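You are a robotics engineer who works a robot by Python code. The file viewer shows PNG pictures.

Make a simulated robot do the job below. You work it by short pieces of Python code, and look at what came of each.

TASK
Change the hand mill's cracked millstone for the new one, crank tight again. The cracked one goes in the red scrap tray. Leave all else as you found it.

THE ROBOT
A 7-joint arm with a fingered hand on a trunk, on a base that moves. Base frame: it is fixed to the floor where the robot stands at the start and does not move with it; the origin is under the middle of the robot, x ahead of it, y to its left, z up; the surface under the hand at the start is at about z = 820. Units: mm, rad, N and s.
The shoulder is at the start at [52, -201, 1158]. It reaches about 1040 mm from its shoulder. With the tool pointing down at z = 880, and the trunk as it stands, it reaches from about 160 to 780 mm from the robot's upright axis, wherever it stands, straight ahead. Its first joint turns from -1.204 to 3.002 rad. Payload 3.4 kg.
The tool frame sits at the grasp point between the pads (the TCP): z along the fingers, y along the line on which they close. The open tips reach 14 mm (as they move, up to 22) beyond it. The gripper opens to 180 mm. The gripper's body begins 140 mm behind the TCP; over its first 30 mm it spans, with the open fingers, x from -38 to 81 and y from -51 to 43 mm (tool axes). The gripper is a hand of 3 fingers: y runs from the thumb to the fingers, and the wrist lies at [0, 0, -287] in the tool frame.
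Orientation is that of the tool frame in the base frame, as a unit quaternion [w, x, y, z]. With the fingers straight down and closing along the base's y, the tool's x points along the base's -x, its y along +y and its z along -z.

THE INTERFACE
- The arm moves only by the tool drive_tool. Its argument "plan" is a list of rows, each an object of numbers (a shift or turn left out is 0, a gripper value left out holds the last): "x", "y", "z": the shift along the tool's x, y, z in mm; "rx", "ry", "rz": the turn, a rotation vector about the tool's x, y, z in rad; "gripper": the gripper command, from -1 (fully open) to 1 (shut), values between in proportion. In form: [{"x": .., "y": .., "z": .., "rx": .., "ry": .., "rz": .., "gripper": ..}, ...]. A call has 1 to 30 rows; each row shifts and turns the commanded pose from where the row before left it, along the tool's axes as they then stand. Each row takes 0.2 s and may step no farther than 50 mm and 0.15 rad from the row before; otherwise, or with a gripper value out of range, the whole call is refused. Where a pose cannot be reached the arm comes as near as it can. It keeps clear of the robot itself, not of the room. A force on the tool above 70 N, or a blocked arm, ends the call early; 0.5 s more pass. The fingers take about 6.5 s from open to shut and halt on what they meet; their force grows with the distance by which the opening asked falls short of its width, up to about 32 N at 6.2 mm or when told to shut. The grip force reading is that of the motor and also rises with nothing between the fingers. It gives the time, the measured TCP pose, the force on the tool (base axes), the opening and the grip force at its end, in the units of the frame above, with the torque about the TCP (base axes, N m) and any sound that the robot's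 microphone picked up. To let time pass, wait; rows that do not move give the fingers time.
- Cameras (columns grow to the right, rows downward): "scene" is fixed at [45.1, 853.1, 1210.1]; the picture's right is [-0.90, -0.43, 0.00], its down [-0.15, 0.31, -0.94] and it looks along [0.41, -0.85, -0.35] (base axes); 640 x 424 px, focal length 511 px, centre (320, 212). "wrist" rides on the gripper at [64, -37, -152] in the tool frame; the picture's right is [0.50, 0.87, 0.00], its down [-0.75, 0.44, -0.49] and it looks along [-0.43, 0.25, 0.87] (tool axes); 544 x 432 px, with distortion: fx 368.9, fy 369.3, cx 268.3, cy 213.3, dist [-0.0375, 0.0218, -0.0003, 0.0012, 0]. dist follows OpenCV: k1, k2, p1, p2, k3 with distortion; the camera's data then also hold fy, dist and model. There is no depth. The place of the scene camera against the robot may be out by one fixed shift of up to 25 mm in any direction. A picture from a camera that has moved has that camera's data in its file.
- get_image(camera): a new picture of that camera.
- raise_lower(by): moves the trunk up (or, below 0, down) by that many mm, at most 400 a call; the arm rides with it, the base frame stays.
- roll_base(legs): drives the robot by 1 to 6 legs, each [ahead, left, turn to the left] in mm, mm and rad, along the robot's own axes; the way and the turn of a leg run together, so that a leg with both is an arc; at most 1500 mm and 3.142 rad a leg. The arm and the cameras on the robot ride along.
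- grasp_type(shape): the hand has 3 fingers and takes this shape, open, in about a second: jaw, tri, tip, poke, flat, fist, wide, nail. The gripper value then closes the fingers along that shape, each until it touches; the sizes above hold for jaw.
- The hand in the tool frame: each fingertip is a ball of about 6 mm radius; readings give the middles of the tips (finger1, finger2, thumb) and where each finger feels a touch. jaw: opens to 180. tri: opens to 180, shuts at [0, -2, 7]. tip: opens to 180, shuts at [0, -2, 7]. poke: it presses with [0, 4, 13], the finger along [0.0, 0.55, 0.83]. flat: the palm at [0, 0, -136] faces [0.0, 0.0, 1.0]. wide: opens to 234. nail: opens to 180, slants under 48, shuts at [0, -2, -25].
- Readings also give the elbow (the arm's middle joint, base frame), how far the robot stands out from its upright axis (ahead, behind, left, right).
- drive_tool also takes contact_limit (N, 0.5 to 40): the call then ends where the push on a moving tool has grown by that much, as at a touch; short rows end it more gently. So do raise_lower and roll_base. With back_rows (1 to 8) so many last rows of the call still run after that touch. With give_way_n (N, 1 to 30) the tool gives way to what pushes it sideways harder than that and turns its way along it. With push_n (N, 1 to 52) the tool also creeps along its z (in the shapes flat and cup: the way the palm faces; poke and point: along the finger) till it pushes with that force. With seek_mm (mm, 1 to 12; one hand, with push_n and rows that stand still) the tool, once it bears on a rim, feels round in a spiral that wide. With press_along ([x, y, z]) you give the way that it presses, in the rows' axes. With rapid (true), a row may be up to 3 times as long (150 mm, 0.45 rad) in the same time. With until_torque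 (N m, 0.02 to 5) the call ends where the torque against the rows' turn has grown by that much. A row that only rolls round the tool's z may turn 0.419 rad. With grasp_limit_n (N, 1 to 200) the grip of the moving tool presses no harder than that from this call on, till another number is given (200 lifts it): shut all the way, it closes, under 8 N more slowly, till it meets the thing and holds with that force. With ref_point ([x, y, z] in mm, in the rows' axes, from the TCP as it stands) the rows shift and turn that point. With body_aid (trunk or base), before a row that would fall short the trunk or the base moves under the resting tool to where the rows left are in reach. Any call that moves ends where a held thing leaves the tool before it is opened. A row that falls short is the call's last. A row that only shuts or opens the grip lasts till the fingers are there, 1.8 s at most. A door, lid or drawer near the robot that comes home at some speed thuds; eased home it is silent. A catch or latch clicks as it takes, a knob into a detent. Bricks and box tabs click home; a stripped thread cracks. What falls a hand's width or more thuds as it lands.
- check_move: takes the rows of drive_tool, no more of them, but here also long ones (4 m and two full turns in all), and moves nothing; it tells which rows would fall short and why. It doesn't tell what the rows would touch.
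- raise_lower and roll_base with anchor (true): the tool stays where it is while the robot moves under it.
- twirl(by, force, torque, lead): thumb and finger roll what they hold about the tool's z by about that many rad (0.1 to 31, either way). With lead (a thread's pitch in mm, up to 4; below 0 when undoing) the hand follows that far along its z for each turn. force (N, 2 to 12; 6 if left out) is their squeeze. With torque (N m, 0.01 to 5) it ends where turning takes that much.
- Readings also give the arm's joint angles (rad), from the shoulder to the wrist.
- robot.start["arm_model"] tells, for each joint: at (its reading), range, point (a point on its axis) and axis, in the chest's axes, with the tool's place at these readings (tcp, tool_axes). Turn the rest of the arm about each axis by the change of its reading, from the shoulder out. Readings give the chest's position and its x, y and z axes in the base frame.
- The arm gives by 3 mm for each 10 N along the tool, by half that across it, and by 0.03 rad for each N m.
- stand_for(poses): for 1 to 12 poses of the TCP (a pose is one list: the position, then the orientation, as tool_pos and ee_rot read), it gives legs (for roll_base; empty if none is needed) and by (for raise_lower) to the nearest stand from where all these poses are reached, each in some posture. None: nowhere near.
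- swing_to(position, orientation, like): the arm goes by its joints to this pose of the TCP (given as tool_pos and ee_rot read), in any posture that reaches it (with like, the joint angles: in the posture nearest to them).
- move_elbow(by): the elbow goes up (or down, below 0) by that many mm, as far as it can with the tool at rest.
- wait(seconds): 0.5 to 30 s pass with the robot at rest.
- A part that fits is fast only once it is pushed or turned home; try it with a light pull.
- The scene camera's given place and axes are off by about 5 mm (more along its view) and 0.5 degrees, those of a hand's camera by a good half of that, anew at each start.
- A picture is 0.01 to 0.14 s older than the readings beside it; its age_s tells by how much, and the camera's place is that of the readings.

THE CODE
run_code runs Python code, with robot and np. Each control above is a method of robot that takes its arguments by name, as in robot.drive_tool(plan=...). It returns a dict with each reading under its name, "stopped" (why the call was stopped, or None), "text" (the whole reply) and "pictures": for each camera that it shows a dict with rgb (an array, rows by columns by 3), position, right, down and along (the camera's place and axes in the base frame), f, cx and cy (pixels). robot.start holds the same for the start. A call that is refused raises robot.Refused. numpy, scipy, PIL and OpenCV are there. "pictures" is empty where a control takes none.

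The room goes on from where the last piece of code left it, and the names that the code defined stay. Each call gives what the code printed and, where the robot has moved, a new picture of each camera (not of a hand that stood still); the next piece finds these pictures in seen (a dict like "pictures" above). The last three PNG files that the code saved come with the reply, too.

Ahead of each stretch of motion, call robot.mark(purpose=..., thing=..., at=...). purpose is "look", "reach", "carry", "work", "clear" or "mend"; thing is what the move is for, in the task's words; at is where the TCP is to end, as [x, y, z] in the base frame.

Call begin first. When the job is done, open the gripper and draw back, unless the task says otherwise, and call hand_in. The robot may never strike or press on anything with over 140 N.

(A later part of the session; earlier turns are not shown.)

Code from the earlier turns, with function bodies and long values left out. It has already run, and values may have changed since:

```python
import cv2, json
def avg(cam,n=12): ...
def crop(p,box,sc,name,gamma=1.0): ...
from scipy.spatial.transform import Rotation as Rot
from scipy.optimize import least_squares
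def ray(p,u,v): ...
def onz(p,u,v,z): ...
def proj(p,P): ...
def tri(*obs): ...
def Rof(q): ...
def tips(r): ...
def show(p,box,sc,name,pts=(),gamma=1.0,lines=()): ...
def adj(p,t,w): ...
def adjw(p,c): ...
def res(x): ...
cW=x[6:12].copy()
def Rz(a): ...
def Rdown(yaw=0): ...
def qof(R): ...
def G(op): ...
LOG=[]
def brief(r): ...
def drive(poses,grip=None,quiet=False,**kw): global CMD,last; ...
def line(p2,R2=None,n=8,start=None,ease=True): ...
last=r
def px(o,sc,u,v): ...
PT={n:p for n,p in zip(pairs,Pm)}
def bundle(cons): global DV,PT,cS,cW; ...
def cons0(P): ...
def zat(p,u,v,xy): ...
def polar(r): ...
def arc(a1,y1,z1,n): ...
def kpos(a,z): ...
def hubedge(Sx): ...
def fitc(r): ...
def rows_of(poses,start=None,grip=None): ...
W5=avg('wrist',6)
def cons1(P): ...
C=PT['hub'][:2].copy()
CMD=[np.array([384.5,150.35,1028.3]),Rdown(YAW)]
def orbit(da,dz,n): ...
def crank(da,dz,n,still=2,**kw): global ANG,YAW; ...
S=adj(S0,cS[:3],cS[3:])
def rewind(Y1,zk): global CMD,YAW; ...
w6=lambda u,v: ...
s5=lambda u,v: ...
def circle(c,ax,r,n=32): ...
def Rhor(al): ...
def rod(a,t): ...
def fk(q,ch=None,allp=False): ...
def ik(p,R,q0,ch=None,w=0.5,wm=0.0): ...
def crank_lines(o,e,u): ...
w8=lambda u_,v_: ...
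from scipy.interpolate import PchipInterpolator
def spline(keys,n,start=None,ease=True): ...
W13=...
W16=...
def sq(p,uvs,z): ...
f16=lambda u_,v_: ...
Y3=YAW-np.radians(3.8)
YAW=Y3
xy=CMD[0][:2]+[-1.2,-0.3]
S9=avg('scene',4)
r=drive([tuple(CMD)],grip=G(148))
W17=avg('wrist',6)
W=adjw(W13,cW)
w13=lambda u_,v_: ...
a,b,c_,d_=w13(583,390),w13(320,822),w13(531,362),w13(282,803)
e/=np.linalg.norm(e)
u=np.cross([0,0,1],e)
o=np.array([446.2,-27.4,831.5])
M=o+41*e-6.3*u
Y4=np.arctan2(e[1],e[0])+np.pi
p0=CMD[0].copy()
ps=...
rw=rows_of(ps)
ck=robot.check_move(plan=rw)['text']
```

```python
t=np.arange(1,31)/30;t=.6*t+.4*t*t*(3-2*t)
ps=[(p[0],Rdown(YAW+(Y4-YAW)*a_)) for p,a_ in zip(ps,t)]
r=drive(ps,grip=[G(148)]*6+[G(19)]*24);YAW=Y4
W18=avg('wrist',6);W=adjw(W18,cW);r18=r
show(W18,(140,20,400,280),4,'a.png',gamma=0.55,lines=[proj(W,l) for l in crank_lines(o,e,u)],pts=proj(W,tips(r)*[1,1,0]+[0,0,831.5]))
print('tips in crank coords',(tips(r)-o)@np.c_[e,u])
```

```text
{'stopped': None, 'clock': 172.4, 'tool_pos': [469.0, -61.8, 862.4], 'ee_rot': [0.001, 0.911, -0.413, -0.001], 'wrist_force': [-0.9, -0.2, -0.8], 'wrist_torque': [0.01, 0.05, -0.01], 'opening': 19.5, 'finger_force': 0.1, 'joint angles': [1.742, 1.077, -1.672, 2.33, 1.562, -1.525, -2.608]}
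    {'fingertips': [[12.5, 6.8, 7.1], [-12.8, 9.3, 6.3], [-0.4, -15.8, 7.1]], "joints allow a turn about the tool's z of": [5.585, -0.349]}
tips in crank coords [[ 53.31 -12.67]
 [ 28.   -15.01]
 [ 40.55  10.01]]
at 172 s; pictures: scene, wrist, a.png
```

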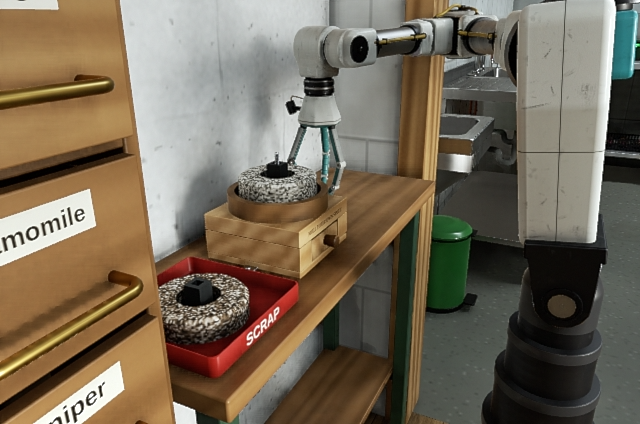

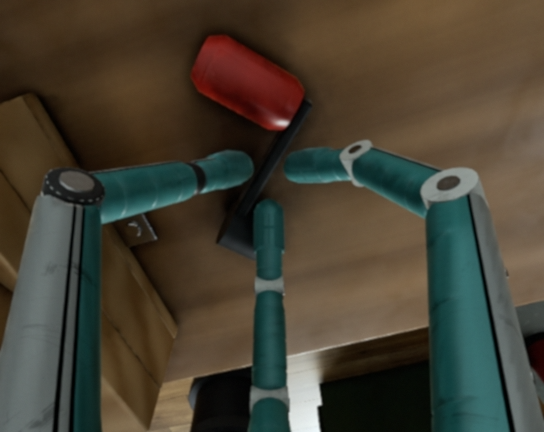

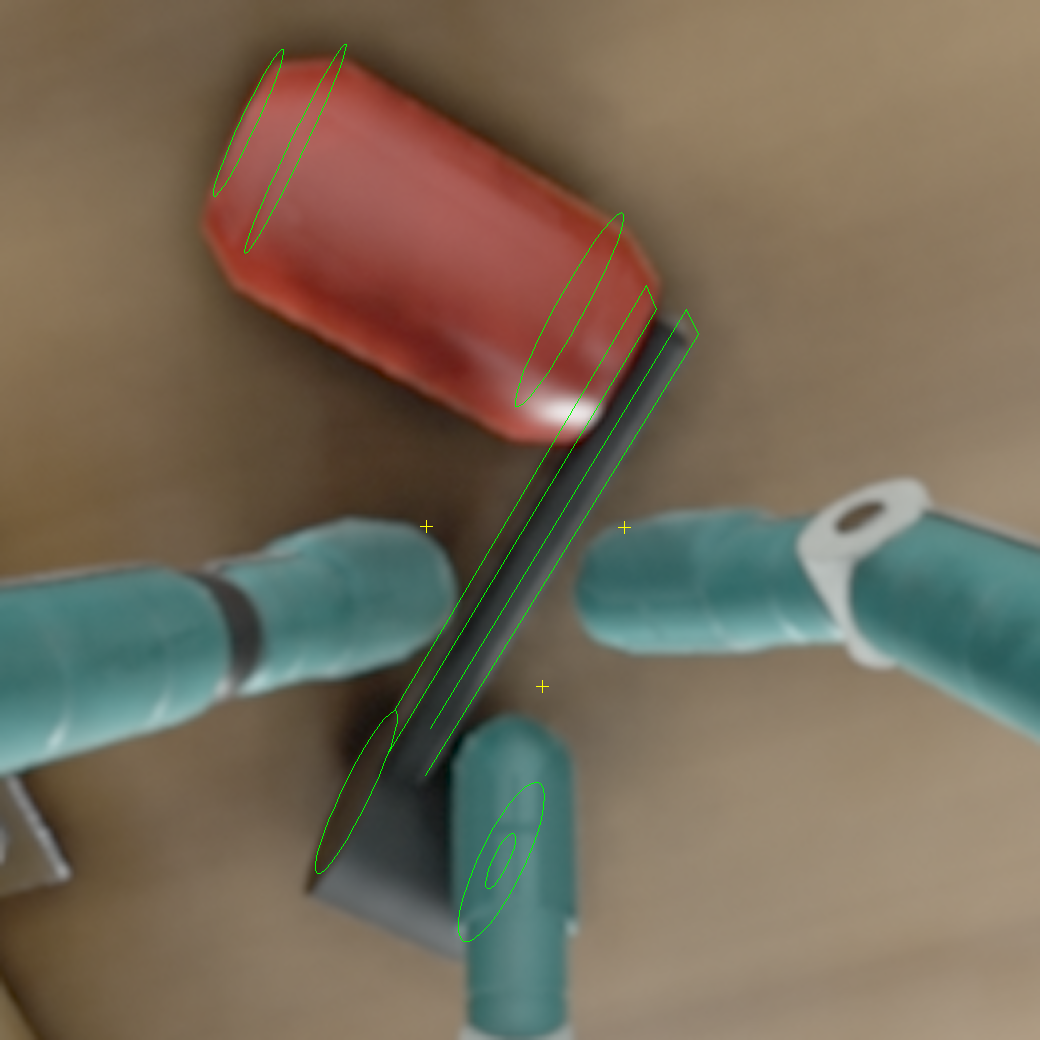

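```python
DIM=dict(rh=14.,lh=24.,rk=14.,ek=72.5,k0=1.,k1=51.,rc=10.,lc=6.,ea=78.5,ta=6.,wa=7.)
def sdf(part,X,D):
    e_,w_,u_=X[...,0],X[...,1],X[...,2]
    if part=='hub': return np.maximum(np.hypot(e_,w_)-D['rh'],np.abs(u_+D['lh']/2)-D['lh']/2)
    if part=='knob':
        rr=np.hypot(e_-D['ek'],w_);h=np.abs(u_-(D['k0']+D['k1'])/2)-(D['k1']-D['k0'])/2
        n=np.array([D['lc'],D['rk']-D['rc']]);n=n/np.linalg.norm(n)
        return np.maximum(np.maximum(rr-D['rk'],h),(rr-D['rc'])*n[0]+h*n[1])
    if part=='arm': return np.maximum(np.maximum(np.abs(e_-D['ea']/2)-D['ea']/2,np.abs(w_)-D['wa']),np.abs(u_+D['ta']/2)-D['ta']/2)
def rays(p,uv):
    uv=np.array(uv,float).reshape(-1,2)
    if 'dist' in p:
        K=np.array([[p['f'],0,p['cx']],[0,p['fy'],p['cy']],[0,0,1]]);xy=cv2.undistortPoints(uv[:,None],K,np.array(p['dist']))[:,0]
    else: xy=(uv-[p['cx'],p['cy']])/p['f']
    d=np.array(p['along'])+xy[:,:1]*np.array(p['right'])+xy[:,1:]*np.array(p['down'])
    return np.array(p['position'],float),d/np.linalg.norm(d,axis=1)[:,None]
def silres(part,cam,uv,o,Rc,D):
    c,d=rays(cam,uv);c=Rc.T@(c-o);d=d@Rc
    t0=np.linalg.norm(c-[36,0,0]);lo=np.full(len(d),t0-90);hi=lo+180
    for i in range(42):
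        a=lo+(hi-lo)*.382;b=lo+(hi-lo)*.618
        m=sdf(part,c+d*a[:,None],D)<sdf(part,c+d*b[:,None],D);hi=np.where(m,b,hi);lo=np.where(m,lo,a)
    return sdf(part,c+d*((lo+hi)/2)[:,None],D)
def P_(o_,sc,l): return [px(o_,sc,*q) for q in l]
SIL={'W13':(W13,dict(hub=P_((140,60),4,[(506,50),(600,102),(704,158),(690,225),(650,312),(389,288),(450,322),(432,185),(470,112)]),
    knob=P_((140,60),4,[(357,872),(430,905),(560,965),(606,980),(680,945),(716,865),(690,795),(620,762)]),
    arm=P_((140,60),4,[(540,462),(470,578),(400,690),(283,803),(312,820)]))),
 'W16':(W16,dict(hub=P_((350,160),5,[(502,190),(560,135),(640,115),(712,135),(735,215),(753,295),(700,347),(515,235)]),
    knob=P_((350,160),5,[(115,555),(150,645),(178,710),(260,746),(325,712),(343,660),(305,550)]),arm=P_((350,160),5,[(400,425),(500,388)]))),
 'W18':(W18,dict(hub=P_((140,20),4,[(309,891),(380,923),(450,957),(340,835)]),
    knob=P_((140,20),4,[(285,62),(345,59),(470,135),(610,216),(661,283),(575,443),(512,441),(380,368),(236,289),(202,228),(232,143)]),
    arm=P_((140,20),4,[(692,343),(630,445),(540,592),(470,706)])))}
def Rcr(az): return Rz(az)@np.array([[1,0,0],[0,0,1],[0,-1,0]],float)
keys=['rh','lh','rk','ek','k0','k1','rc','lc','ea'];D0=dict(DIM)
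def res(x):
    D=dict(D0);D.update(zip(keys,x[4:13]));out=[[(D['ek']-73)/.7,(D['rh']-D['rk'])/.3]]
    for i,(n,(cam,parts)) in enumerate(SIL.items()):
        dv=x[13+6*i:19+6*i];cm=adj(adjw(cam,cW),dv[:3],dv[3:]);out+=[dv[:3]/0.8,dv[3:]/.002]
        for pt,uv in parts.items(): out.append(silres(pt,cm,uv,x[:3],Rcr(x[3]),D)/.3)
    return np.concatenate(out)
f=least_squares(res,np.r_[o,np.arctan2(e[1],e[0]),[D0[k] for k in keys],np.zeros(18)],x_scale='jac',diff_step=None)
print(f.cost,f.x[:3],np.degrees(f.x[3]),dict(zip(keys,np.round(f.x[4:13],2))));print(f.x[13:].reshape(-1,6)*[1,1,1,1e3,1e3,1e3])
DIM.update(zip(keys,f.x[4:13]));o=f.x[:3];Rc=Rcr(f.x[3]);e,u=Rc[:,0],Rc[:,2]
def crank_lines(o,e,u):
    o,e,u=map(lambda v:np.array(v,float),(o,e,u));w=np.cross(u,e);D=DIM;k=o+D['ek']*e
    L=[circle(o,u,D['rh']),circle(o-D['lh']*u,u,D['rh']),circle(o-D['lh']*u,u,5),circle(k+D['k1']*u,u,D['rc']),circle(k+(D['k1']-D['lc'])*u,u,D['rk']),circle(k+(D['k0']+D['lc'])*u,u,D['rk'])]
    for h in (0,-6): L.append(np.array([o+h*u+a*e+b*w for a,b in((12,7),(D['ea'],7),(D['ea'],-7),(12,-7))]))
    return L
dv=f.x[25:31];W=adj(adjw(W18,cW),dv[:3],dv[3:])
show(W18,(140,20,400,280),4,'a.png',gamma=0.55,lines=[proj(W,l) for l in crank_lines(o,e,u)])
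print('tcp in crank coords',(np.array(r18['tool_pos'])+dv[:3]-o)@Rc)
```

```text
44.0303865679714 [445.57 -27.21 833.38] -48.08298325400054 {'rh': np.float64(14.09), 'lh': np.float64(23.28), 'rk': np.float64(14.16), 'ek': np.float64(72.87), 'k0': np.float64(-0.67), 'k1': np.float64(50.12), 'rc': np.float64(10.53), 'lc': np.float64(5.79), 'ea': np.float64(79.89)}
[[-0.22  0.1   0.64 -0.45  0.25  3.47]
 [ 0.38  0.36 -0.83 -1.16  1.06  1.17]
 [ 0.63 -0.72  0.26 -0.35 -0.32 -3.92]]
tcp in crank coords [ 42.35 -29.28  -5.69]
at 172 s; pictures: a.png
```

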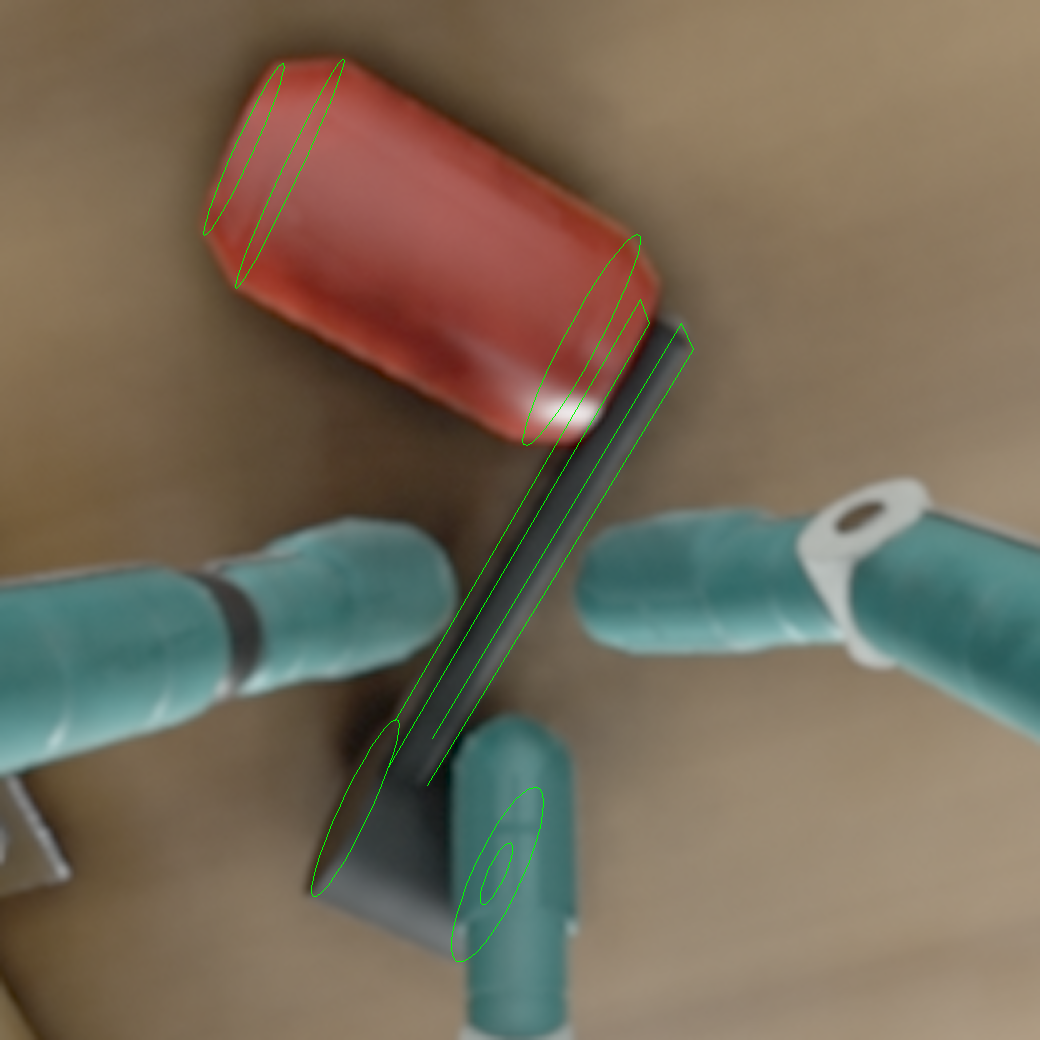

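```python
CMD[0]=np.array(r18['tool_pos'])+[0,0,.5]
tg=CMD[0]-0.7*u-0.8*e;tg[2]=839.6
r=drive(line(tg,None,5),contact_limit=4)
if not r['stopped']:
    r=drive([tuple(CMD)]*4,grip=1,grasp_limit_n=26)
    robot.mark(purpose='carry',thing='crank',at=[490,112,998])
    ps=line(CMD[0]+[0,0,18],None,5)
    r=drive(ps)
W19=avg('wrist',6);r19=r;show(W19,(140,20,400,300),4,'a.png',gamma=0.55)
```

```text
{'stopped': None, 'clock': 173.9, 'tool_pos': [466.8, -60.6, 841.1], 'ee_rot': [0.001, 0.911, -0.413, 0.0], 'wrist_force': [0.2, 0.0, 0.0], 'wrist_torque': [0.0, -0.01, -0.02], 'opening': 19.5, 'finger_force': 0.1, 'joint angles': [1.7, 1.077, -1.693, 2.332, 1.506, -1.496, -2.602]}
    {'fingertips': [[14.0, 8.5, 7.4], [-14.1, 8.0, 7.4], [-0.4, -15.8, 7.1]], "joints allow a turn about the tool's z of": [5.585, -0.349]}
{'stopped': None, 'clock': 176.2, 'tool_pos': [467.8, -61.3, 840.0], 'ee_rot': [0.001, 0.911, -0.413, -0.001], 'wrist_force': [0.5, 0.2, -0.8], 'wrist_torque': [-0.02, 0.02, 0.03], 'opening': 8.5, 'finger_force': 26.4, 'joint angles': [1.698, 1.077, -1.693, 2.332, 1.506, -1.496, -2.602]}
    {'mean force': [-0.15, -0.05, 0.17], 'fingertips': [[4.5, 5.5, 5.5], [-2.1, 4.2, 4.9], [0.2, -8.7, 5.7]], 'touch': [None, [-0.7, 3.6, 5.3], [0.1, -5.9, 6.1]], "joints allow a turn about the tool's z of": [5.585, -0.349]}
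{'stopped': None, 'clock': 177.6, 'tool_pos': [467.7, -62.1, 859.7], 'ee_rot': [0.001, 0.911, -0.413, -0.001], 'wrist_force': [-0.2, -0.8, -1.6], 'wrist_torque': [0.03, 0.04, -0.02], 'opening': 8.5, 'finger_force': 26.0, 'joint angles': [1.726, 1.08, -1.665, 2.334, 1.552, -1.525, -2.608]}
    {'fingertips': [[4.0, 4.1, 4.4], [-1.4, 4.2, 5.5], [0.2, -8.7, 5.7]], 'touch': [None, [-1.0, 1.7, 6.3], [-0.1, -5.7, 6.2]], "joints allow a turn about the tool's z of": [5.585, -0.349]}
at 178 s; pictures: scene, wrist, a.png
```

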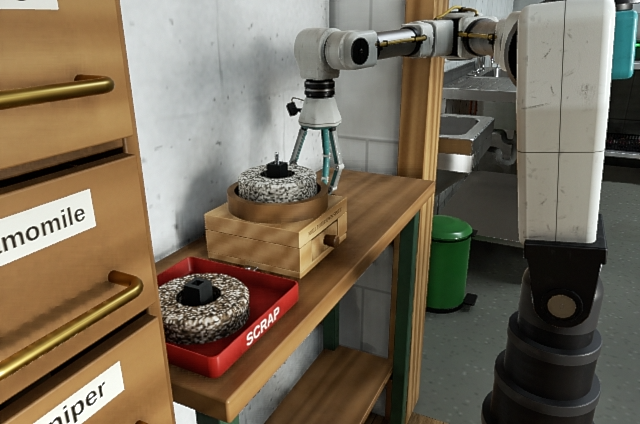

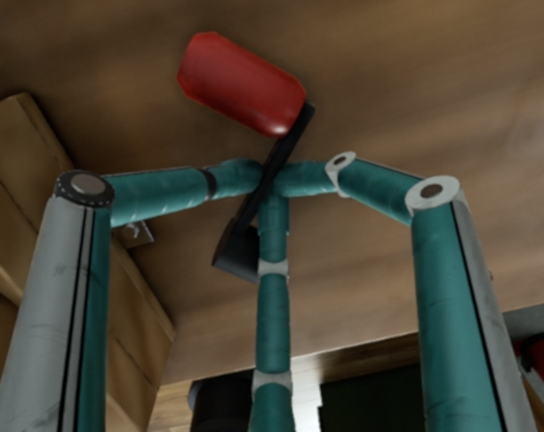

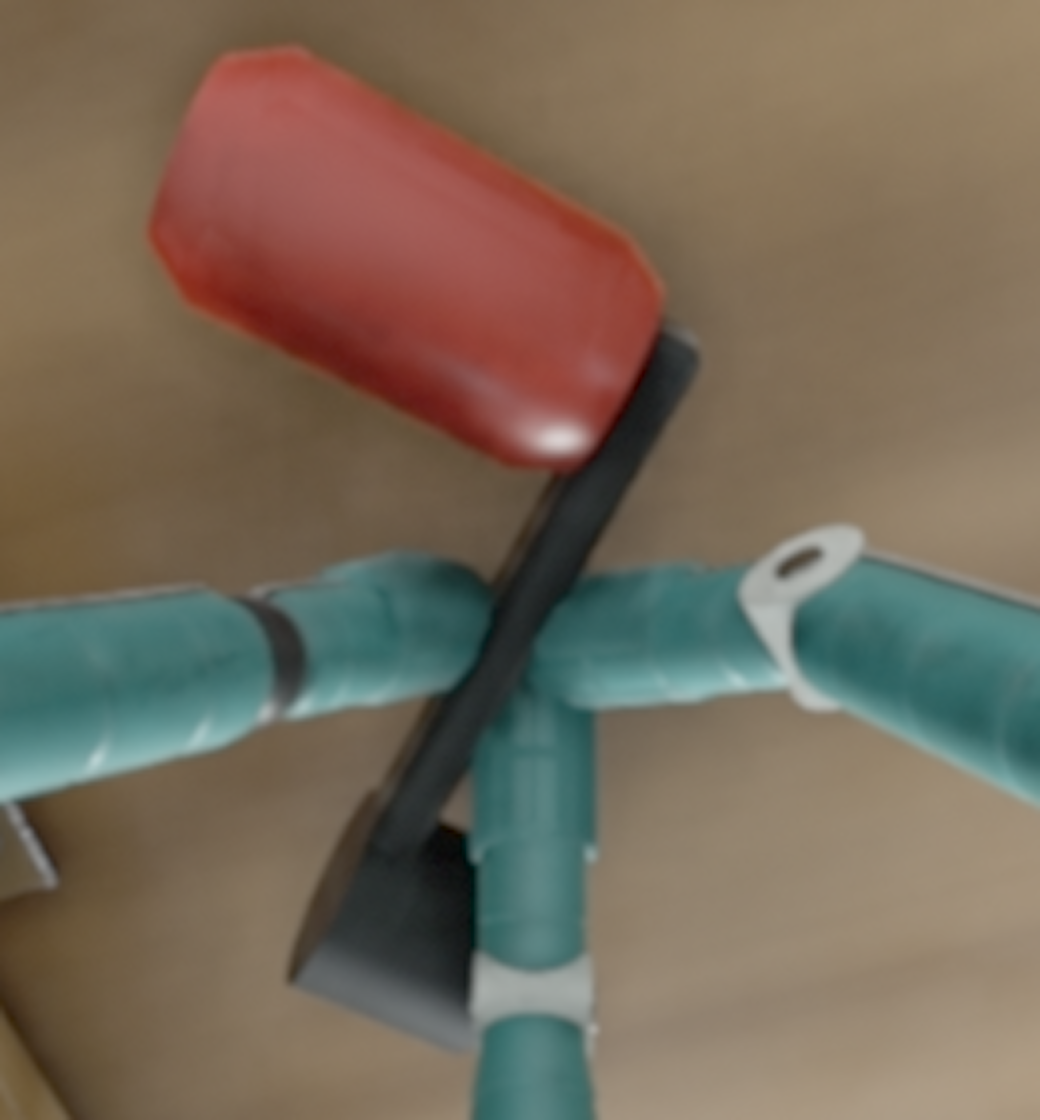

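```python
from scipy.ndimage import map_coordinates, gaussian_filter1d
def verts(o,Rc):
    L=crank_lines(o,Rc[:,0],Rc[:,2]);k=o+DIM['ek']*Rc[:,0]
    return dict(hub=np.r_[L[0],L[1]],knob=np.r_[L[3],L[4],L[5],circle(k+DIM['k0']*Rc[:,2],Rc[:,2],DIM['rc'])],arm=np.r_[L[6],L[7]])
def tealmask(p,dil):
    a=p['f32'];m=((a[...,1]>a[...,0]*1.3+4)&(a[...,2]>a[...,0]*1.25+4)).astype(np.uint8)
    m=cv2.morphologyEx(m,cv2.MORPH_OPEN,np.ones((2,2),np.uint8))
    m=cv2.morphologyEx(m,cv2.MORPH_CLOSE,np.ones((25,1) if dil>2 else (5,5),np.uint8))
    return cv2.dilate(m,np.ones((2*dil+1,)*2,np.uint8))>0
def edges(cam,o,Rc,rng_=4.,mask=None,step=2.,parts=('hub','knob','arm')):
    H={k:cv2.convexHull(proj(cam,v).astype(np.float32))[:,0] for k,v in verts(o,Rc).items()};out={}
    for k in parts:
        h=H[k];hc=np.r_[h,h[:1]];sl=np.r_[0,np.cumsum(np.linalg.norm(np.diff(hc,axis=0),axis=1))];cen=h.mean(0);pts=[]
        at=lambda s_:np.array([np.interp(s_%sl[-1],sl,hc[:,0]),np.interp(s_%sl[-1],sl,hc[:,1])])
        for s_ in np.arange(0,sl[-1],step):
            q=at(s_);t=at(s_+1)-at(s_-1);n=np.array([t[1],-t[0]]);n/=np.linalg.norm(n);n*=np.sign(n@(q-cen))
            if any(cv2.pointPolygonTest(H[j],(float(q[0]),float(q[1])),True)>-min(3,step*1.5) for j in H if j!=k): continue
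            if not(5<q[0]<cam['rgb'].shape[1]-6 and 5<q[1]<cam['rgb'].shape[0]-6) or (mask is not None and mask[int(q[1]+.5),int(q[0]+.5)]): continue
            ss=np.arange(-rng_-1,rng_+1.01,.1);X=q+ss[:,None]*n
            pr=np.stack([map_coordinates(cam['f32'][...,c],[X[:,1],X[:,0]],order=1) for c in range(3)],1)
            g=gaussian_filter1d(pr,6,axis=0,order=1,mode='nearest')*10
            m=np.linalg.norm(g,axis=1) if k=='knob' else g.sum(1)/1.7
            i=np.argmax(m[10:-10])+10
            if m[i]>4 and 10<i<len(ss)-11: pts.append(X[i])
        if pts: out[k]=np.array(pts)
    return out
def fitcrank(views,o,Rc,its=(6,4,2.5,2),sig0=None):
    for rg_ in its:
        E=[edges(c,o,Rc,rg_ if 'dist' in c else min(rg_,2.5),m,2. if 'dist' in c else 1.) for c,m in views]
        def res(x):
            R=Rot.from_rotvec(x[3:]/100).as_matrix()@Rc
            return np.concatenate([silres(k,c,uv,o+x[:3],R,DIM)/(.25 if 'dist' in c else .6) for (c,m),e_ in zip(views,E) for k,uv in e_.items()])
        f=least_squares(res,np.zeros(6),loss='cauchy',diff_step=None,max_nfev=25)
        o=o+f.x[:3];Rc=Rot.from_rotvec(f.x[3:]/100).as_matrix()@Rc
    print('n',len(f.fun),'median res',np.median(np.abs(f.fun)))
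    return o,Rc,E
def inhand(r,o,Rc):
    R=Rof(r['ee_rot']);return R.T@(o-np.array(r['tool_pos'])),R.T@Rc
W=adjw(W19,cW)
man=dict(hub=P_((140,20),4,[(291,983),(380,1022),(455,1053),(325,885)]),knob=P_((140,20),4,[(224,53),(300,46),(460,138),(628,235),(665,292),(505,463),(350,385),(188,302),(148,235),(180,138)]),arm=P_((140,20),4,[(700,358),(630,488),(460,790)]))
def res(x): return np.concatenate([silres(k,W,uv,o+[0,0,19]+x[:3],Rot.from_rotvec(x[3:]/100).as_matrix()@Rc,DIM) for k,uv in man.items()])
f=least_squares(res,np.zeros(6));print(f.x)
o1,R1,E=fitcrank([(W,tealmask(W19,4))],o+[0,0,19]+f.x[:3],Rot.from_rotvec(f.x[3:]/100).as_matrix()@Rc,its=(3,2))
OH,RH=inhand(r19,o1,R1);print(OH,RH)
show(W19,(140,20,400,300),4,'a.png',gamma=0.55,lines=[proj(W,l) for l in crank_lines(o1,R1[:,0],R1[:,2])],pts=np.concatenate(list(E[0].values())))
qa=np.array(last['joint angles'])
qb,eb=ik(np.array([455,-70,960.]),CMD[1],qa);print(qb,eb)
for deg in (45,55,65,75):
    Rh=Rhor(np.radians(deg));tcp=np.r_[C,1040]+42*Rh[:,0]-7*Rh[:,2]
    qc,ec=ik(tcp,Rh,np.array([1.7,1.3,-1.8,2.2,1.2,0.3,-2.6]),wm=.5);print(deg,qc,ec)
    print(np.array([fk(qb+(qc-qb)*t_)[0] for t_ in np.linspace(0,1,6)]).round(0).tolist())
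```

```text
[ 0.05 -0.78  1.8   3.97  5.02  3.04]
n 258 median res 0.6658448924729754
[-40.55  -6.51   5.96] [[ 1.   -0.05 -0.03]
 [-0.03  0.01 -1.  ]
 [ 0.05  1.    0.  ]]
[ 1.89  1.11 -1.54  2.33  1.8  -1.67 -2.63] 0.00039430625738499247
45 [-0.02  1.13 -0.47  2.51 -0.51 -0.23 -1.79] 0.012724352734719627
[[455.0, -70.0, 960.0], [546.0, -10.0, 932.0], [602.0, 33.0, 949.0], [610.0, 54.0, 991.0], [567.0, 70.0, 1030.0], [481.0, 100.0, 1040.0]]
55 [ 0.05  1.17 -0.45  2.51  0.18 -0.07 -2.39] 0.008380155086272009
[[455.0, -70.0, 960.0], [519.0, 7.0, 927.0], [562.0, 62.0, 932.0], [575.0, 88.0, 965.0], [551.0, 96.0, 1006.0], [487.0, 104.0, 1040.0]]
65 [ 1.2   1.42 -1.56  2.48  1.02  0.22 -3.  ] 0.015858740169758585
[[455.0, -70.0, 960.0], [492.0, -5.0, 927.0], [521.0, 47.0, 924.0], [534.0, 85.0, 946.0], [525.0, 106.0, 987.0], [492.0, 110.0, 1040.0]]
75 [ 1.52  1.33 -1.92  2.25  0.45  0.47 -2.44] 0.0010658475343642403
[[455.0, -70.0, 960.0], [541.0, -17.0, 941.0], [604.0, 24.0, 956.0], [624.0, 61.0, 988.0], [587.0, 94.0, 1021.0], [495.0, 117.0, 1040.0]]
at 178 s; pictures: a.png
```

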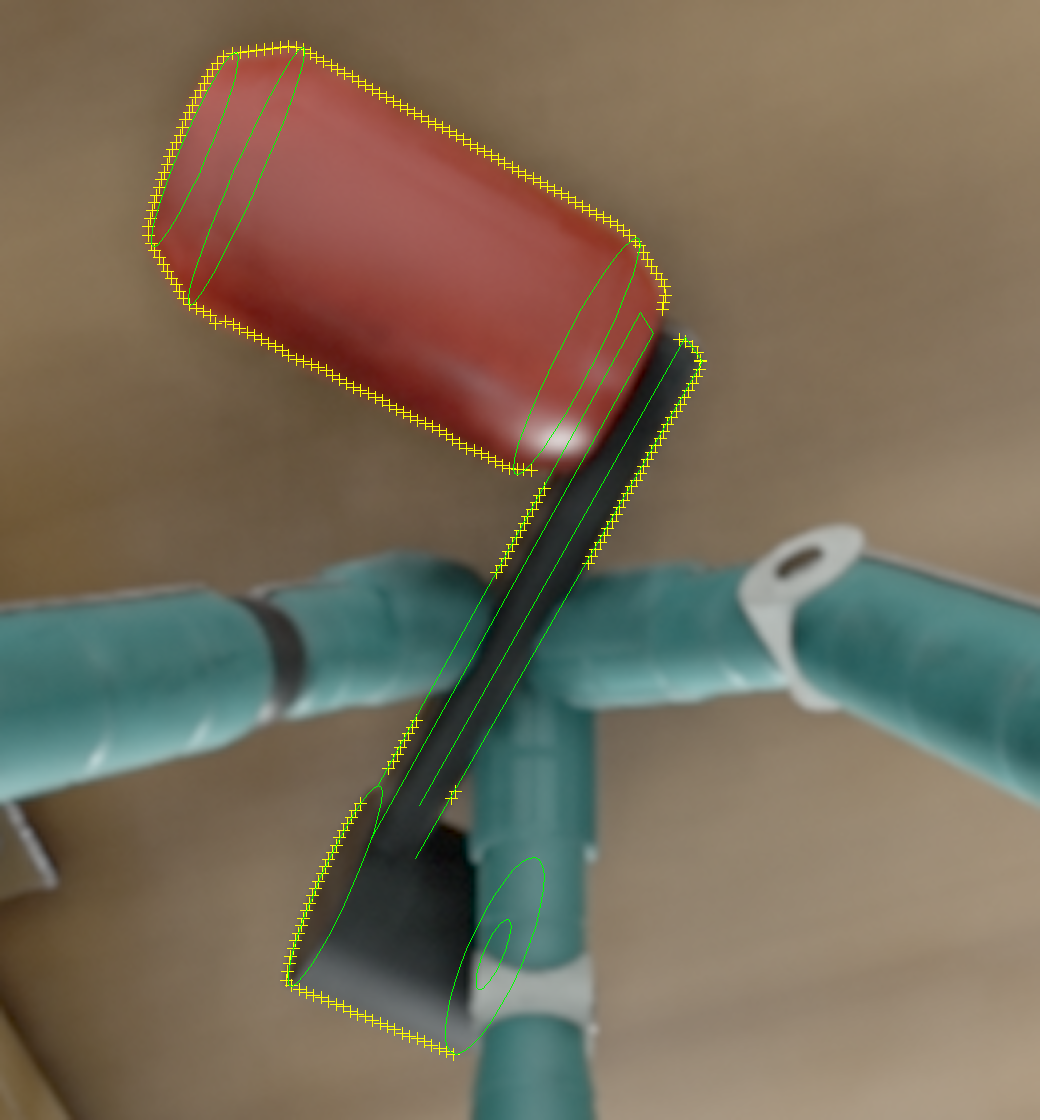

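```python
print([ (r_['clock'],r_['elbow']) for r_ in LOG if r_['elbow'][1]<-330])
print('post',onz(S,435,181,819),onz(S,398,176,819))
def Rp(ph,az):
    z=np.array([np.sin(ph),0,-np.cos(ph)]);y=np.array([-np.cos(ph),0,-np.sin(ph)]);return Rz(az)@np.c_[np.cross(y,z),y,z]
AZ0=YAW-np.pi/2
def uppath(al,azm,pm,n=30):
    Rh=Rhor(al);tcp=np.r_[C,1038]+41*Rh[:,0]-6*Rh[:,2];p0=CMD[0]
    ts=[0,.3,.65,1];P=[p0,p0+[5,5,110],pm,tcp];PH=[0,.3,1.2,np.pi/2];AZ=[AZ0,(AZ0+azm)/2,azm,al]
    t=np.arange(1,n+1)/n;t=.7*t+.3*t*t*(3-2*t);I=lambda v:PchipInterpolator(ts,np.array(v,float))(t)
    return [(p,Rp(a,b)) for p,a,b in zip(I(P),I(PH),I(AZ))]
for al in (55,62,70,80):
    for azm in (30,45,60,75):
        ps=uppath(np.radians(al),np.radians(azm),[505,50,1035],28);pe,Re=ps[-1]
        ps+=[(pe-[0,0,42],Re),(pe-[0,0,42]-30*Re[:,2],Re)]
        print(al,azm,robot.check_move(plan=rows_of(ps))['text'].split('\n')[0][:210])
```

```text
[(104.9, [263.0, -353.0, 1223.4]), (107.5, [274.0, -349.8, 1214.1]), (109.1, [271.6, -352.9, 1210.3]), (144.4, [130.6, -414.4, 1183.8]), (147.3, [129.0, -412.4, 1170.6]), (149.1, [129.0, -412.4, 1170.6]), (150.7, [127.8, -414.1, 1171.8]), (172.4, [264.4, -359.6, 1169.5]), (173.9, [261.8, -362.4, 1162.3]), (176.2, [261.8, -362.4, 1162.3]), (177.6, [259.0, -361.8, 1170.3])]
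post [ 300.   -377.51  819.  ] [ 397.28 -381.25  819.  ]
55 30 would fall short: row 11, 12, 13, 14, 15, 16, 17, 18, 19, 20, 21 (row 11: joint 4 at its end (1 is at the shoulder); short by 14.0 mm and 0.105 rad; another posture of the arm reaches the last pose; with body_a
55 45 would fall short: row 12, 13, 14, 15, 16, 17, 18, 19, 20, 21, 22, 24, 29 (row 12: joint 4 at its end (1 is at the shoulder); short by 15.0 mm and 0.105 rad; another posture of the arm reaches the last pose; wit
55 60 would fall short: row 13, 14, 15, 16, 17, 18, 19, 20, 21, 22, 23, 24, 25, 26, 27, 28, 29 (row 13: joint 4, 7 at its end (1 is at the shoulder); short by 18.0 mm and 0.122 rad; another posture of the arm reaches
55 75 would fall short: row 10, 11, 12, 13, 14, 15, 16, 17, 18, 19, 20, 22, 23, 24, 25, 26, 27, 28, 29 (row 10: joint 7 at its end (1 is at the shoulder); short by 9.0 mm and 0.07 rad; another posture of the arm reac
62 30 would fall short: row 11, 12, 13, 14, 15, 16, 17, 18, 19, 20 (row 11: joint 4 at its end (1 is at the shoulder); short by 14.0 mm and 0.105 rad; another posture of the arm reaches the last pose; with body_aid t
62 45 would fall short: row 12, 13, 14, 15, 16, 17, 18, 19, 20, 21, 29 (row 12: joint 4 at its end (1 is at the shoulder); short by 15.0 mm and 0.105 rad; another posture of the arm reaches the last pose; with body_a
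62 60 would fall short: row 13, 15, 16, 17, 18, 19, 20, 21, 22, 23, 24, 25, 26, 28, 29 (row 13: joint 4, 7 at its end (1 is at the shoulder); short by 17.0 mm and 0.105 rad; another posture of the arm reaches the las
62 75 would fall short: row 10, 11, 12, 13, 14, 15, 16, 17, 18, 20, 23, 24, 25, 26, 27, 28, 29, 30 (row 10: joint 7 at its end (1 is at the shoulder); short by 9.0 mm and 0.07 rad; another posture of the arm reaches 
70 30 would fall short: row 11, 12, 13, 14, 15, 16, 17, 18, 19, 20 (row 11: joint 4 at its end (1 is at the shoulder); short by 14.0 mm and 0.105 rad; another posture of the arm reaches the last pose; with body_aid t
70 45 would fall short: row 12, 13, 14, 15, 16, 17, 18, 19, 20, 24, 25, 26, 27, 28, 29 (row 12: joint 4 at its end (1 is at the shoulder); short by 15.0 mm and 0.105 rad; another posture of the arm reaches the last p
70 60 would fall short: row 13, 14, 15, 16, 17, 18, 19, 20, 21, 22, 23, 24, 26, 28, 29 (row 13: joint 4, 7 at its end (1 is at the shoulder); short by 8.0 mm and 0.052 rad; another posture of the arm reaches the last
70 75 would fall short: row 10, 11, 12, 13, 14, 15, 16, 17, 18, 19, 20, 21, 22, 23, 26, 27, 28, 29 (row 10: joint 7 at its end (1 is at the shoulder); short by 9.0 mm and 0.07 rad; another posture of the arm reaches 
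80 30 would fall short: row 11, 12, 13, 14, 15, 16, 17, 18, 19, 20, 28, 29 (row 11: joint 4 at its end (1 is at the shoulder); short by 14.0 mm and 0.105 rad; another posture of the arm reaches the last pose; with bo
80 45 would fall short: row 12, 13, 14, 15, 16, 17, 18, 19, 23, 24, 25, 26, 27, 28, 29 (row 12: joint 4 at its end (1 is at the shoulder); short by 15.0 mm and 0.105 rad; another posture of the arm reaches the last p
80 60 would fall short: row 13, 14, 15, 16, 17, 18, 19, 20, 21, 22, 23, 24, 25, 26, 27, 28, 29 (row 13: joint 4, 7 at its end (1 is at the shoulder); short by 8.0 mm and 0.052 rad; another posture of the arm reaches 
80 75 would fall short: row 10, 11, 12, 13, 14, 15, 16, 17, 18, 19, 20, 21, 22, 23, 25, 27, 29 (row 10: joint 7 at its end (1 is at the shoulder); short by 9.0 mm and 0.07 rad; another posture of the arm reaches the
at 178 s; pictures: scene, wrist
```

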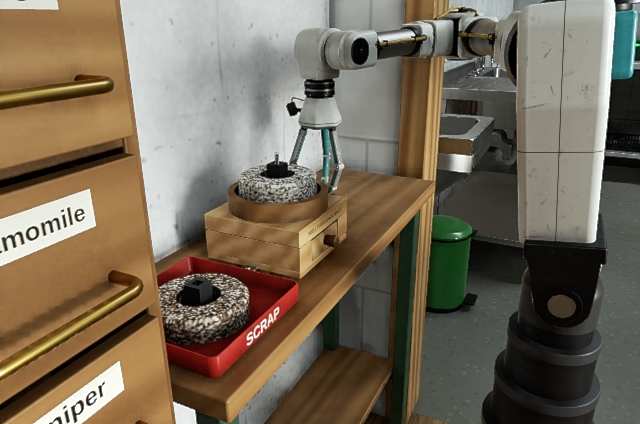

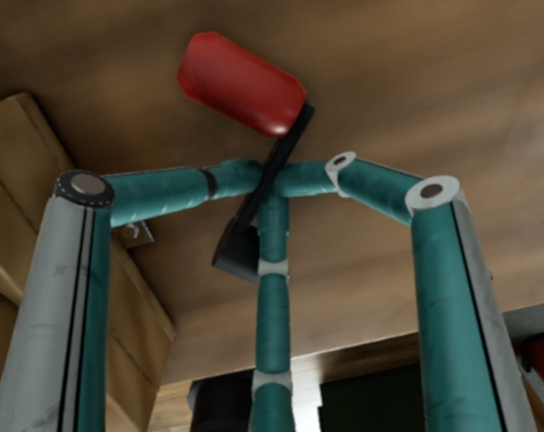

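```python
def uppath(p0,al,azm,pm,off=np.zeros(3),n=26):
    Rh=Rhor(al);tcp=np.r_[C,1038]+41*Rh[:,0]-6*Rh[:,2]
    ts=[0,.5,1];P=[p0,pm,tcp];PH=[0,.8,np.pi/2];AZ=[AZ0,azm,al]
    t=np.arange(1,n+1)/n;t=.6*t+.4*t*t*(3-2*t);I=lambda v:PchipInterpolator(ts,np.array(v,float))(t)
    return [(p+off,Rp(a,b)) for p,a,b in zip(I(P),I(PH),I(AZ))]
for nm,off,up in (('trunk170',np.array([0,0,-170.]),170),('trunk230',np.array([0,0,-230.]),230),('back150',np.array([150,0,0.]),150)):
  for al in (20,35,50):
    for azm in (25,40):
        p0=CMD[0]+[0,0,up]
        ps=[(p0+off+[0,0,.1],CMD[1])]+uppath(p0,np.radians(al),np.radians(azm),[490,30,1040],off);pe,Re=ps[-1]
        ps+=[(pe-[0,0,42],Re),(pe-[0,0,42]-30*Re[:,2],Re)]
        print(nm,al,azm,robot.check_move(plan=rows_of(ps))['text'].split('\n')[0][:170])
W=adjw(W5,cW);print('wall behind',onz(W,235,340,0),onz(W,250,346,0),onz(W,295,343,0))
```

```text
trunk170 20 25 would fall short: row 8, 9, 10, 11, 12, 13, 14, 15, 16, 17, 18, 19, 20, 21, 22, 23, 24, 25, 26, 27, 28, 29 (row 8: joint 4 at its end (1 is at the shoulder); short by 6.0
trunk170 20 40 would fall short: row 9, 10, 11, 12, 13, 14, 15, 16, 17, 18, 19, 20, 21, 22, 23, 24, 25, 26, 27, 28, 29 (row 9: joint 4 at its end (1 is at the shoulder); short by 7.0 mm
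trunk170 35 25 would fall short: row 8, 9, 10, 11, 12, 13, 14, 15, 16, 17, 18, 19, 20, 21, 22, 23, 24, 25, 26, 27, 28, 29 (row 8: joint 4 at its end (1 is at the shoulder); short by 7.0
trunk170 35 40 would fall short: row 9, 10, 11, 12, 13, 14, 15, 16, 17, 18, 19, 20, 21, 22, 23, 24, 25, 26, 28, 29 (row 9: joint 4 at its end (1 is at the shoulder); short by 7.0 mm and
trunk170 50 25 would fall short: row 8, 9, 10, 11, 12, 13, 14, 15, 16, 17, 18, 19, 20, 21, 22, 28, 29 (row 8: joint 4 at its end (1 is at the shoulder); short by 7.0 mm and 0.07 rad; an
trunk170 50 40 would fall short: row 9, 10, 11, 12, 13, 14, 15, 16, 17, 18, 19, 20, 21, 22, 24, 25, 26, 28, 29 (row 9: joint 4 at its end (1 is at the shoulder); short by 8.0 mm and 0.0
trunk230 20 25 would fall short: row 11, 12, 13, 14, 15, 16, 17, 18, 19, 20, 21, 22, 23, 24, 25, 26, 27, 28, 29 (row 11: joint 4, 6, 7 at its end (1 is at the shoulder); short by 8.0 mm
trunk230 20 40 every row is in reach
trunk230 35 25 would fall short: row 11, 12, 13, 14, 15, 16, 17, 18, 19, 20, 21, 22, 23, 24, 25, 26, 28, 29 (row 11: joint 4, 6, 7 at its end (1 is at the shoulder); short by 8.0 mm and
trunk230 35 40 every row is in reach
trunk230 50 25 would fall short: row 10, 11, 12, 13, 14, 15, 16, 17, 18, 19, 20, 21 (row 10: joint 4, 6 at its end (1 is at the shoulder); short by 4.0 mm and 0.035 rad; another posture
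trunk230 50 40 every row is in reach
back150 20 25 every row is in reach
back150 20 40 every row is in reach
back150 35 25 every row is in reach
back150 35 40 every row is in reach
back150 50 25 every row is in reach
back150 50 40 every row is in reach
wall behind [-795.08 -271.3     0.  ] [-799.74 -349.05    0.  ] [-688.91 -524.59    0.  ]
at 178 s; pictures: scene, wrist
```

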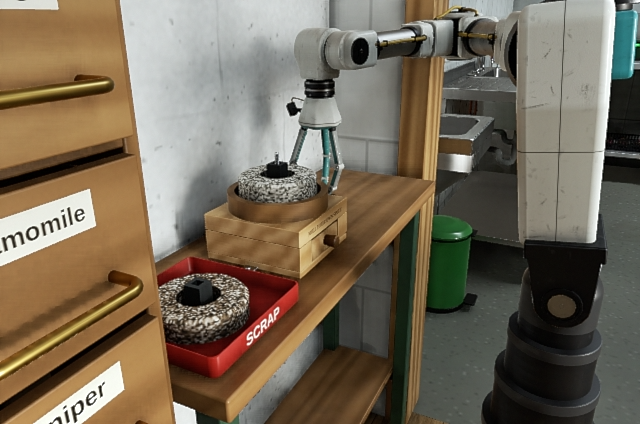

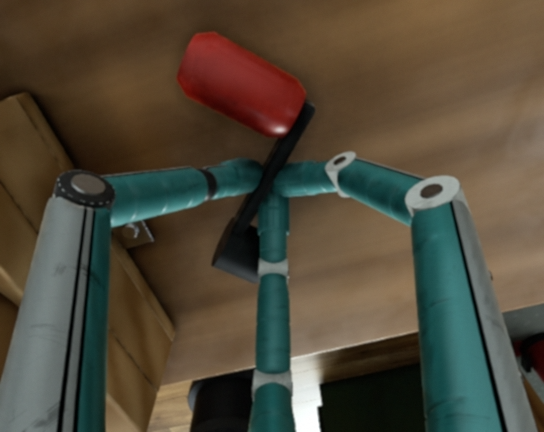

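```python
r=robot.roll_base(legs=[[-160,0,0]],anchor=True);last=r;brief(r);print(r['robot x, y, heading'],r['elbow'])
CMD=[np.array(r['tool_pos'],float),Rof(r['ee_rot'])]
AL=np.radians(35)
def uppath(al,n=40):
    Rh=Rhor(al);tcp=np.r_[C,1036]+41*Rh[:,0]-6*Rh[:,2];p0=CMD[0]
    ts=[0,.3,.65,1];P=[p0,p0+[6,6,115],[488,30,1038],tcp];PH=[0,.25,1.0,np.pi/2];AZ=[AZ0,AZ0,np.radians(36),al]
    t=np.arange(1,n+1)/n;t=.6*t+.4*t*t*(3-2*t);I=lambda v:PchipInterpolator(ts,np.array(v,float))(t)
    return [(p,Rp(a,b)) for p,a,b in zip(I(P),I(PH),I(AZ))]
ps=uppath(AL,30)
ck=robot.check_move(plan=rows_of(ps))['text'];print(ck)
if not r['stopped'] and ck.startswith('every') and r['finger_force']>15:
    robot.mark(purpose='carry',thing='crank',at=(ps[-1][0]-[0,0,40]).tolist())
    r=drive(ps);print(r['elbow'])
W20=avg('wrist',6);S20=avg('scene',6);r20=r
```

```text
{'stopped': None, 'clock': 181.4, 'tool_pos': [466.5, -62.0, 859.5], 'ee_rot': [0.002, 0.91, -0.414, 0.002], 'wrist_force': [0.3, -1.0, -0.3], 'wrist_torque': [-0.03, 0.05, -0.01], 'opening': 8.8, 'finger_force': 26.0, 'joint angles': [1.719, 0.805, -1.658, 1.778, 1.576, -1.515, -2.885]}
    {'fingertips': [[4.0, 4.1, 4.4], [-3.0, 2.8, 5.5], [0.6, -10.3, 6.2]], 'touch': [None, [-2.2, 0.9, 5.1], [-0.1, -7.1, 5.6]]}
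[-164.8, 162.7, 0.0] [180.1, -291.8, 1168.4]
every row is in reach
fingertips at the last pose, as now bent (base frame): [[480.0, 97.0, 1032.0], [477.0, 103.0, 1033.0], [479.0, 100.0, 1046.0]]
{'stopped': None, 'clock': 188.0, 'tool_pos': [473.1, 96.8, 1034.9], 'ee_rot': [0.628, -0.627, 0.325, -0.326], 'wrist_force': [0.2, 1.1, -0.3], 'wrist_torque': [0.02, 0.01, -0.02], 'opening': 8.5, 'finger_force': 26.1, 'joint angles': [0.695, 1.021, -1.005, 2.196, -0.541, -0.414, -1.595]}
    {'fingertips': [[-3.9, 6.1, 1.8], [-8.8, 1.5, 7.8], [-0.2, -9.0, 6.2]], 'touch': [None, [-5.8, 1.0, 6.4], [-1.3, -5.9, 6.3]], "joints allow a turn about the tool's z of": [6.283, -2.443]}
[29.3, -354.8, 984.4]
at 188 s; pictures: scene, wrist
```

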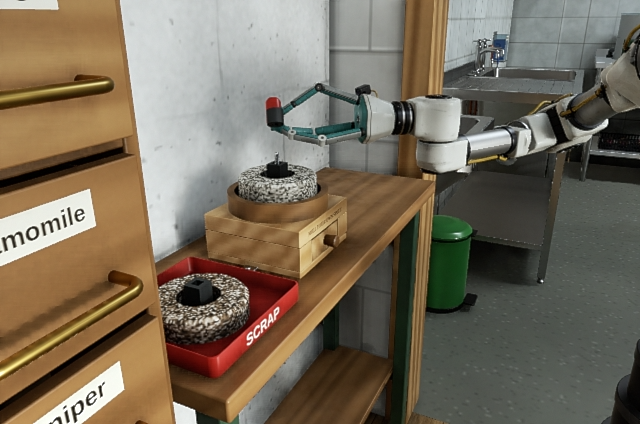

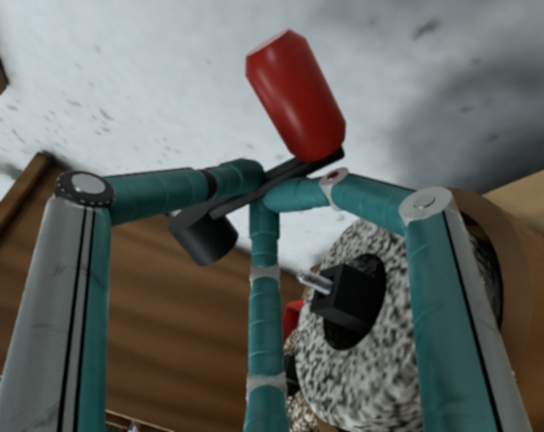

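```python
W=adjw(W20,cW);R=Rof(r20['ee_rot']);p=np.array(r20['tool_pos'])
Rt=Rz(np.radians(30));o2=p+R@(Rt@(OH-[0,-3,6])+[-2,-3,6]);R2=R@Rt@RH
show(W20,(150,20,410,340),3.5,'a.png',gamma=0.55,lines=[proj(W,l) for l in crank_lines(o2,R2[:,0],R2[:,2])],pts=proj(W,[np.r_[C,992.3]]))
show(S20,(245,80,345,185),9,'b.png',gamma=0.55,lines=[proj(S,l) for l in crank_lines(o2,R2[:,0],R2[:,2])])
```

```text
at 188 s; pictures: a.png, b.png
```

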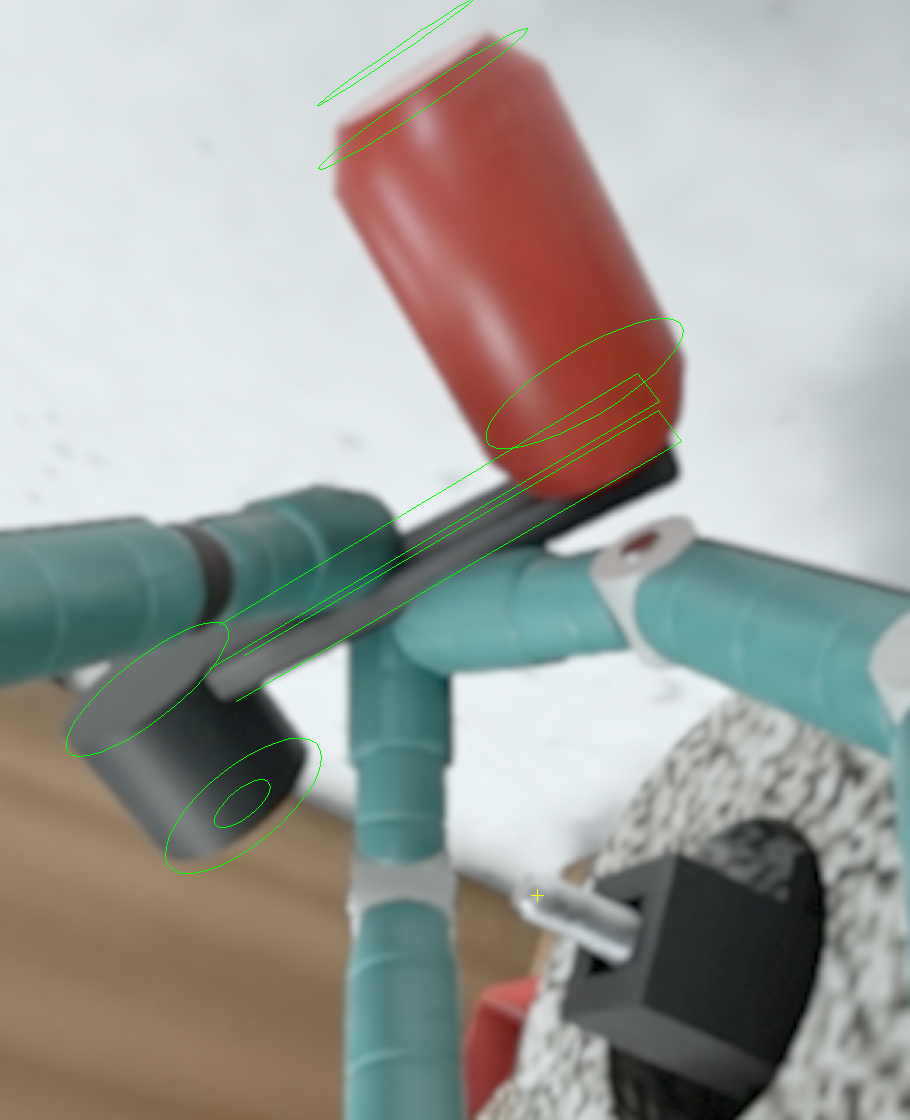

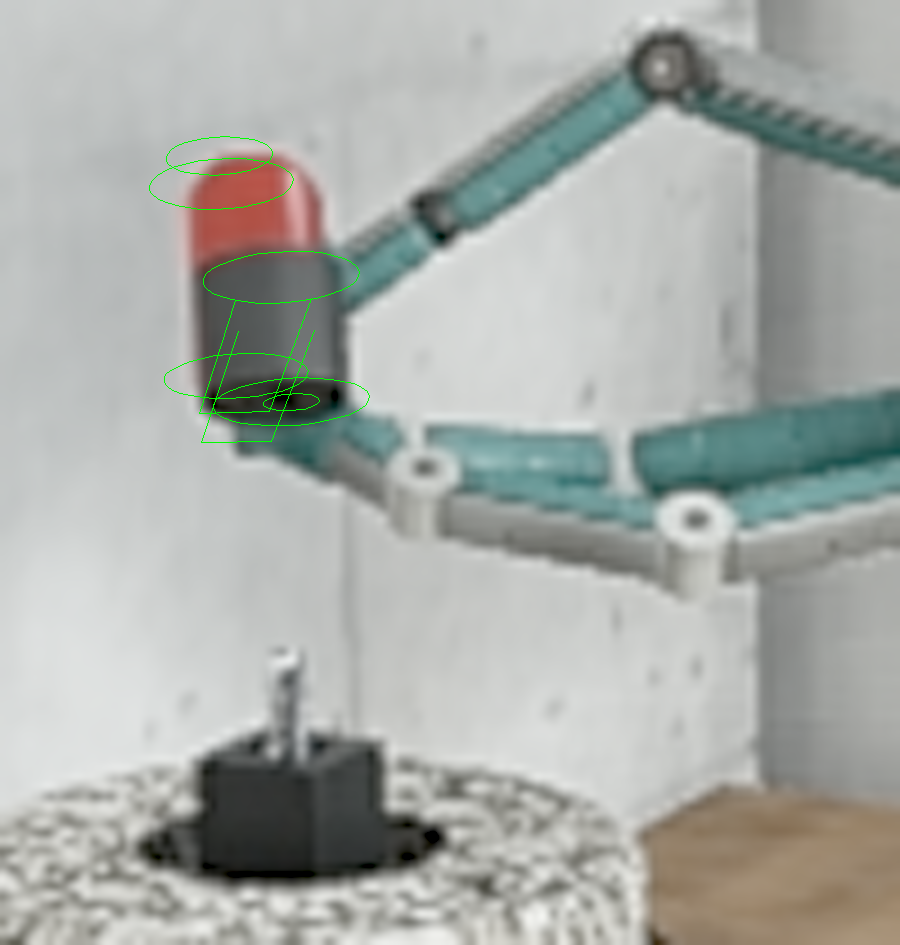

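```python
man=dict(hub=P_((150,20),3.5,[(64,735),(115,795),(168,856),(230,843),(305,752),(280,715)]),knob=P_((150,20),3.5,[(337,128),(486,33),(547,66),(620,220),(686,365),(335,192),(420,343),(490,462)]),arm=P_((150,20),3.5,[(678,478),(600,520),(450,512)]))
def res(x): return np.concatenate([silres(k,W,uv,o2+x[:3],Rot.from_rotvec(x[3:]/100).as_matrix()@R2,DIM) for k,uv in man.items()])
f=least_squares(res,np.zeros(6));print(f.x)
o3,R3,E=fitcrank([(W,tealmask(W20,4))],o2+f.x[:3],Rot.from_rotvec(f.x[3:]/100).as_matrix()@R2,its=(3,2))
OH,RH=inhand(r20,o3,R3);print(OH,RH,o3,R3)
show(W20,(150,20,410,340),3.5,'a.png',gamma=0.55,lines=[proj(W,l) for l in crank_lines(o3,R3[:,0],R3[:,2])],pts=proj(W,[np.r_[C,992.3]]))
show(S20,(245,80,345,185),9,'b.png',gamma=0.55,lines=[proj(S,l) for l in crank_lines(o3,R3[:,0],R3[:,2])])
print('tips in crank frame',(np.array(r20['fingertips'])-OH)@RH)
Wb=avg('wrist',6);print('change',np.abs(Wb['f32']-W20['f32'])[20:280,160:360].mean(),np.abs(Wb['f32']-W20['f32'])[20:280,160:360].max())
```

```text
[ 2.94  4.56  0.33 -0.77  8.98 -1.22]
n 257 median res 0.5254136577266877
[-37.54 -26.33  11.58] [[ 0.86 -0.    0.51]
 [ 0.51  0.06 -0.86]
 [-0.03  1.    0.05]] [ 460.9   134.15 1061.23] [[ 0.47  0.82  0.34]
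 [-0.72  0.58 -0.39]
 [-0.51 -0.06  0.86]]
tips in crank frame [[ 45.77  -7.73 -11.15]
 [ 39.02  -2.03  -9.38]
 [ 41.11  -4.3    3.93]]
change 5.612700854700855 11.0
at 188 s; pictures: a.png, b.png
```

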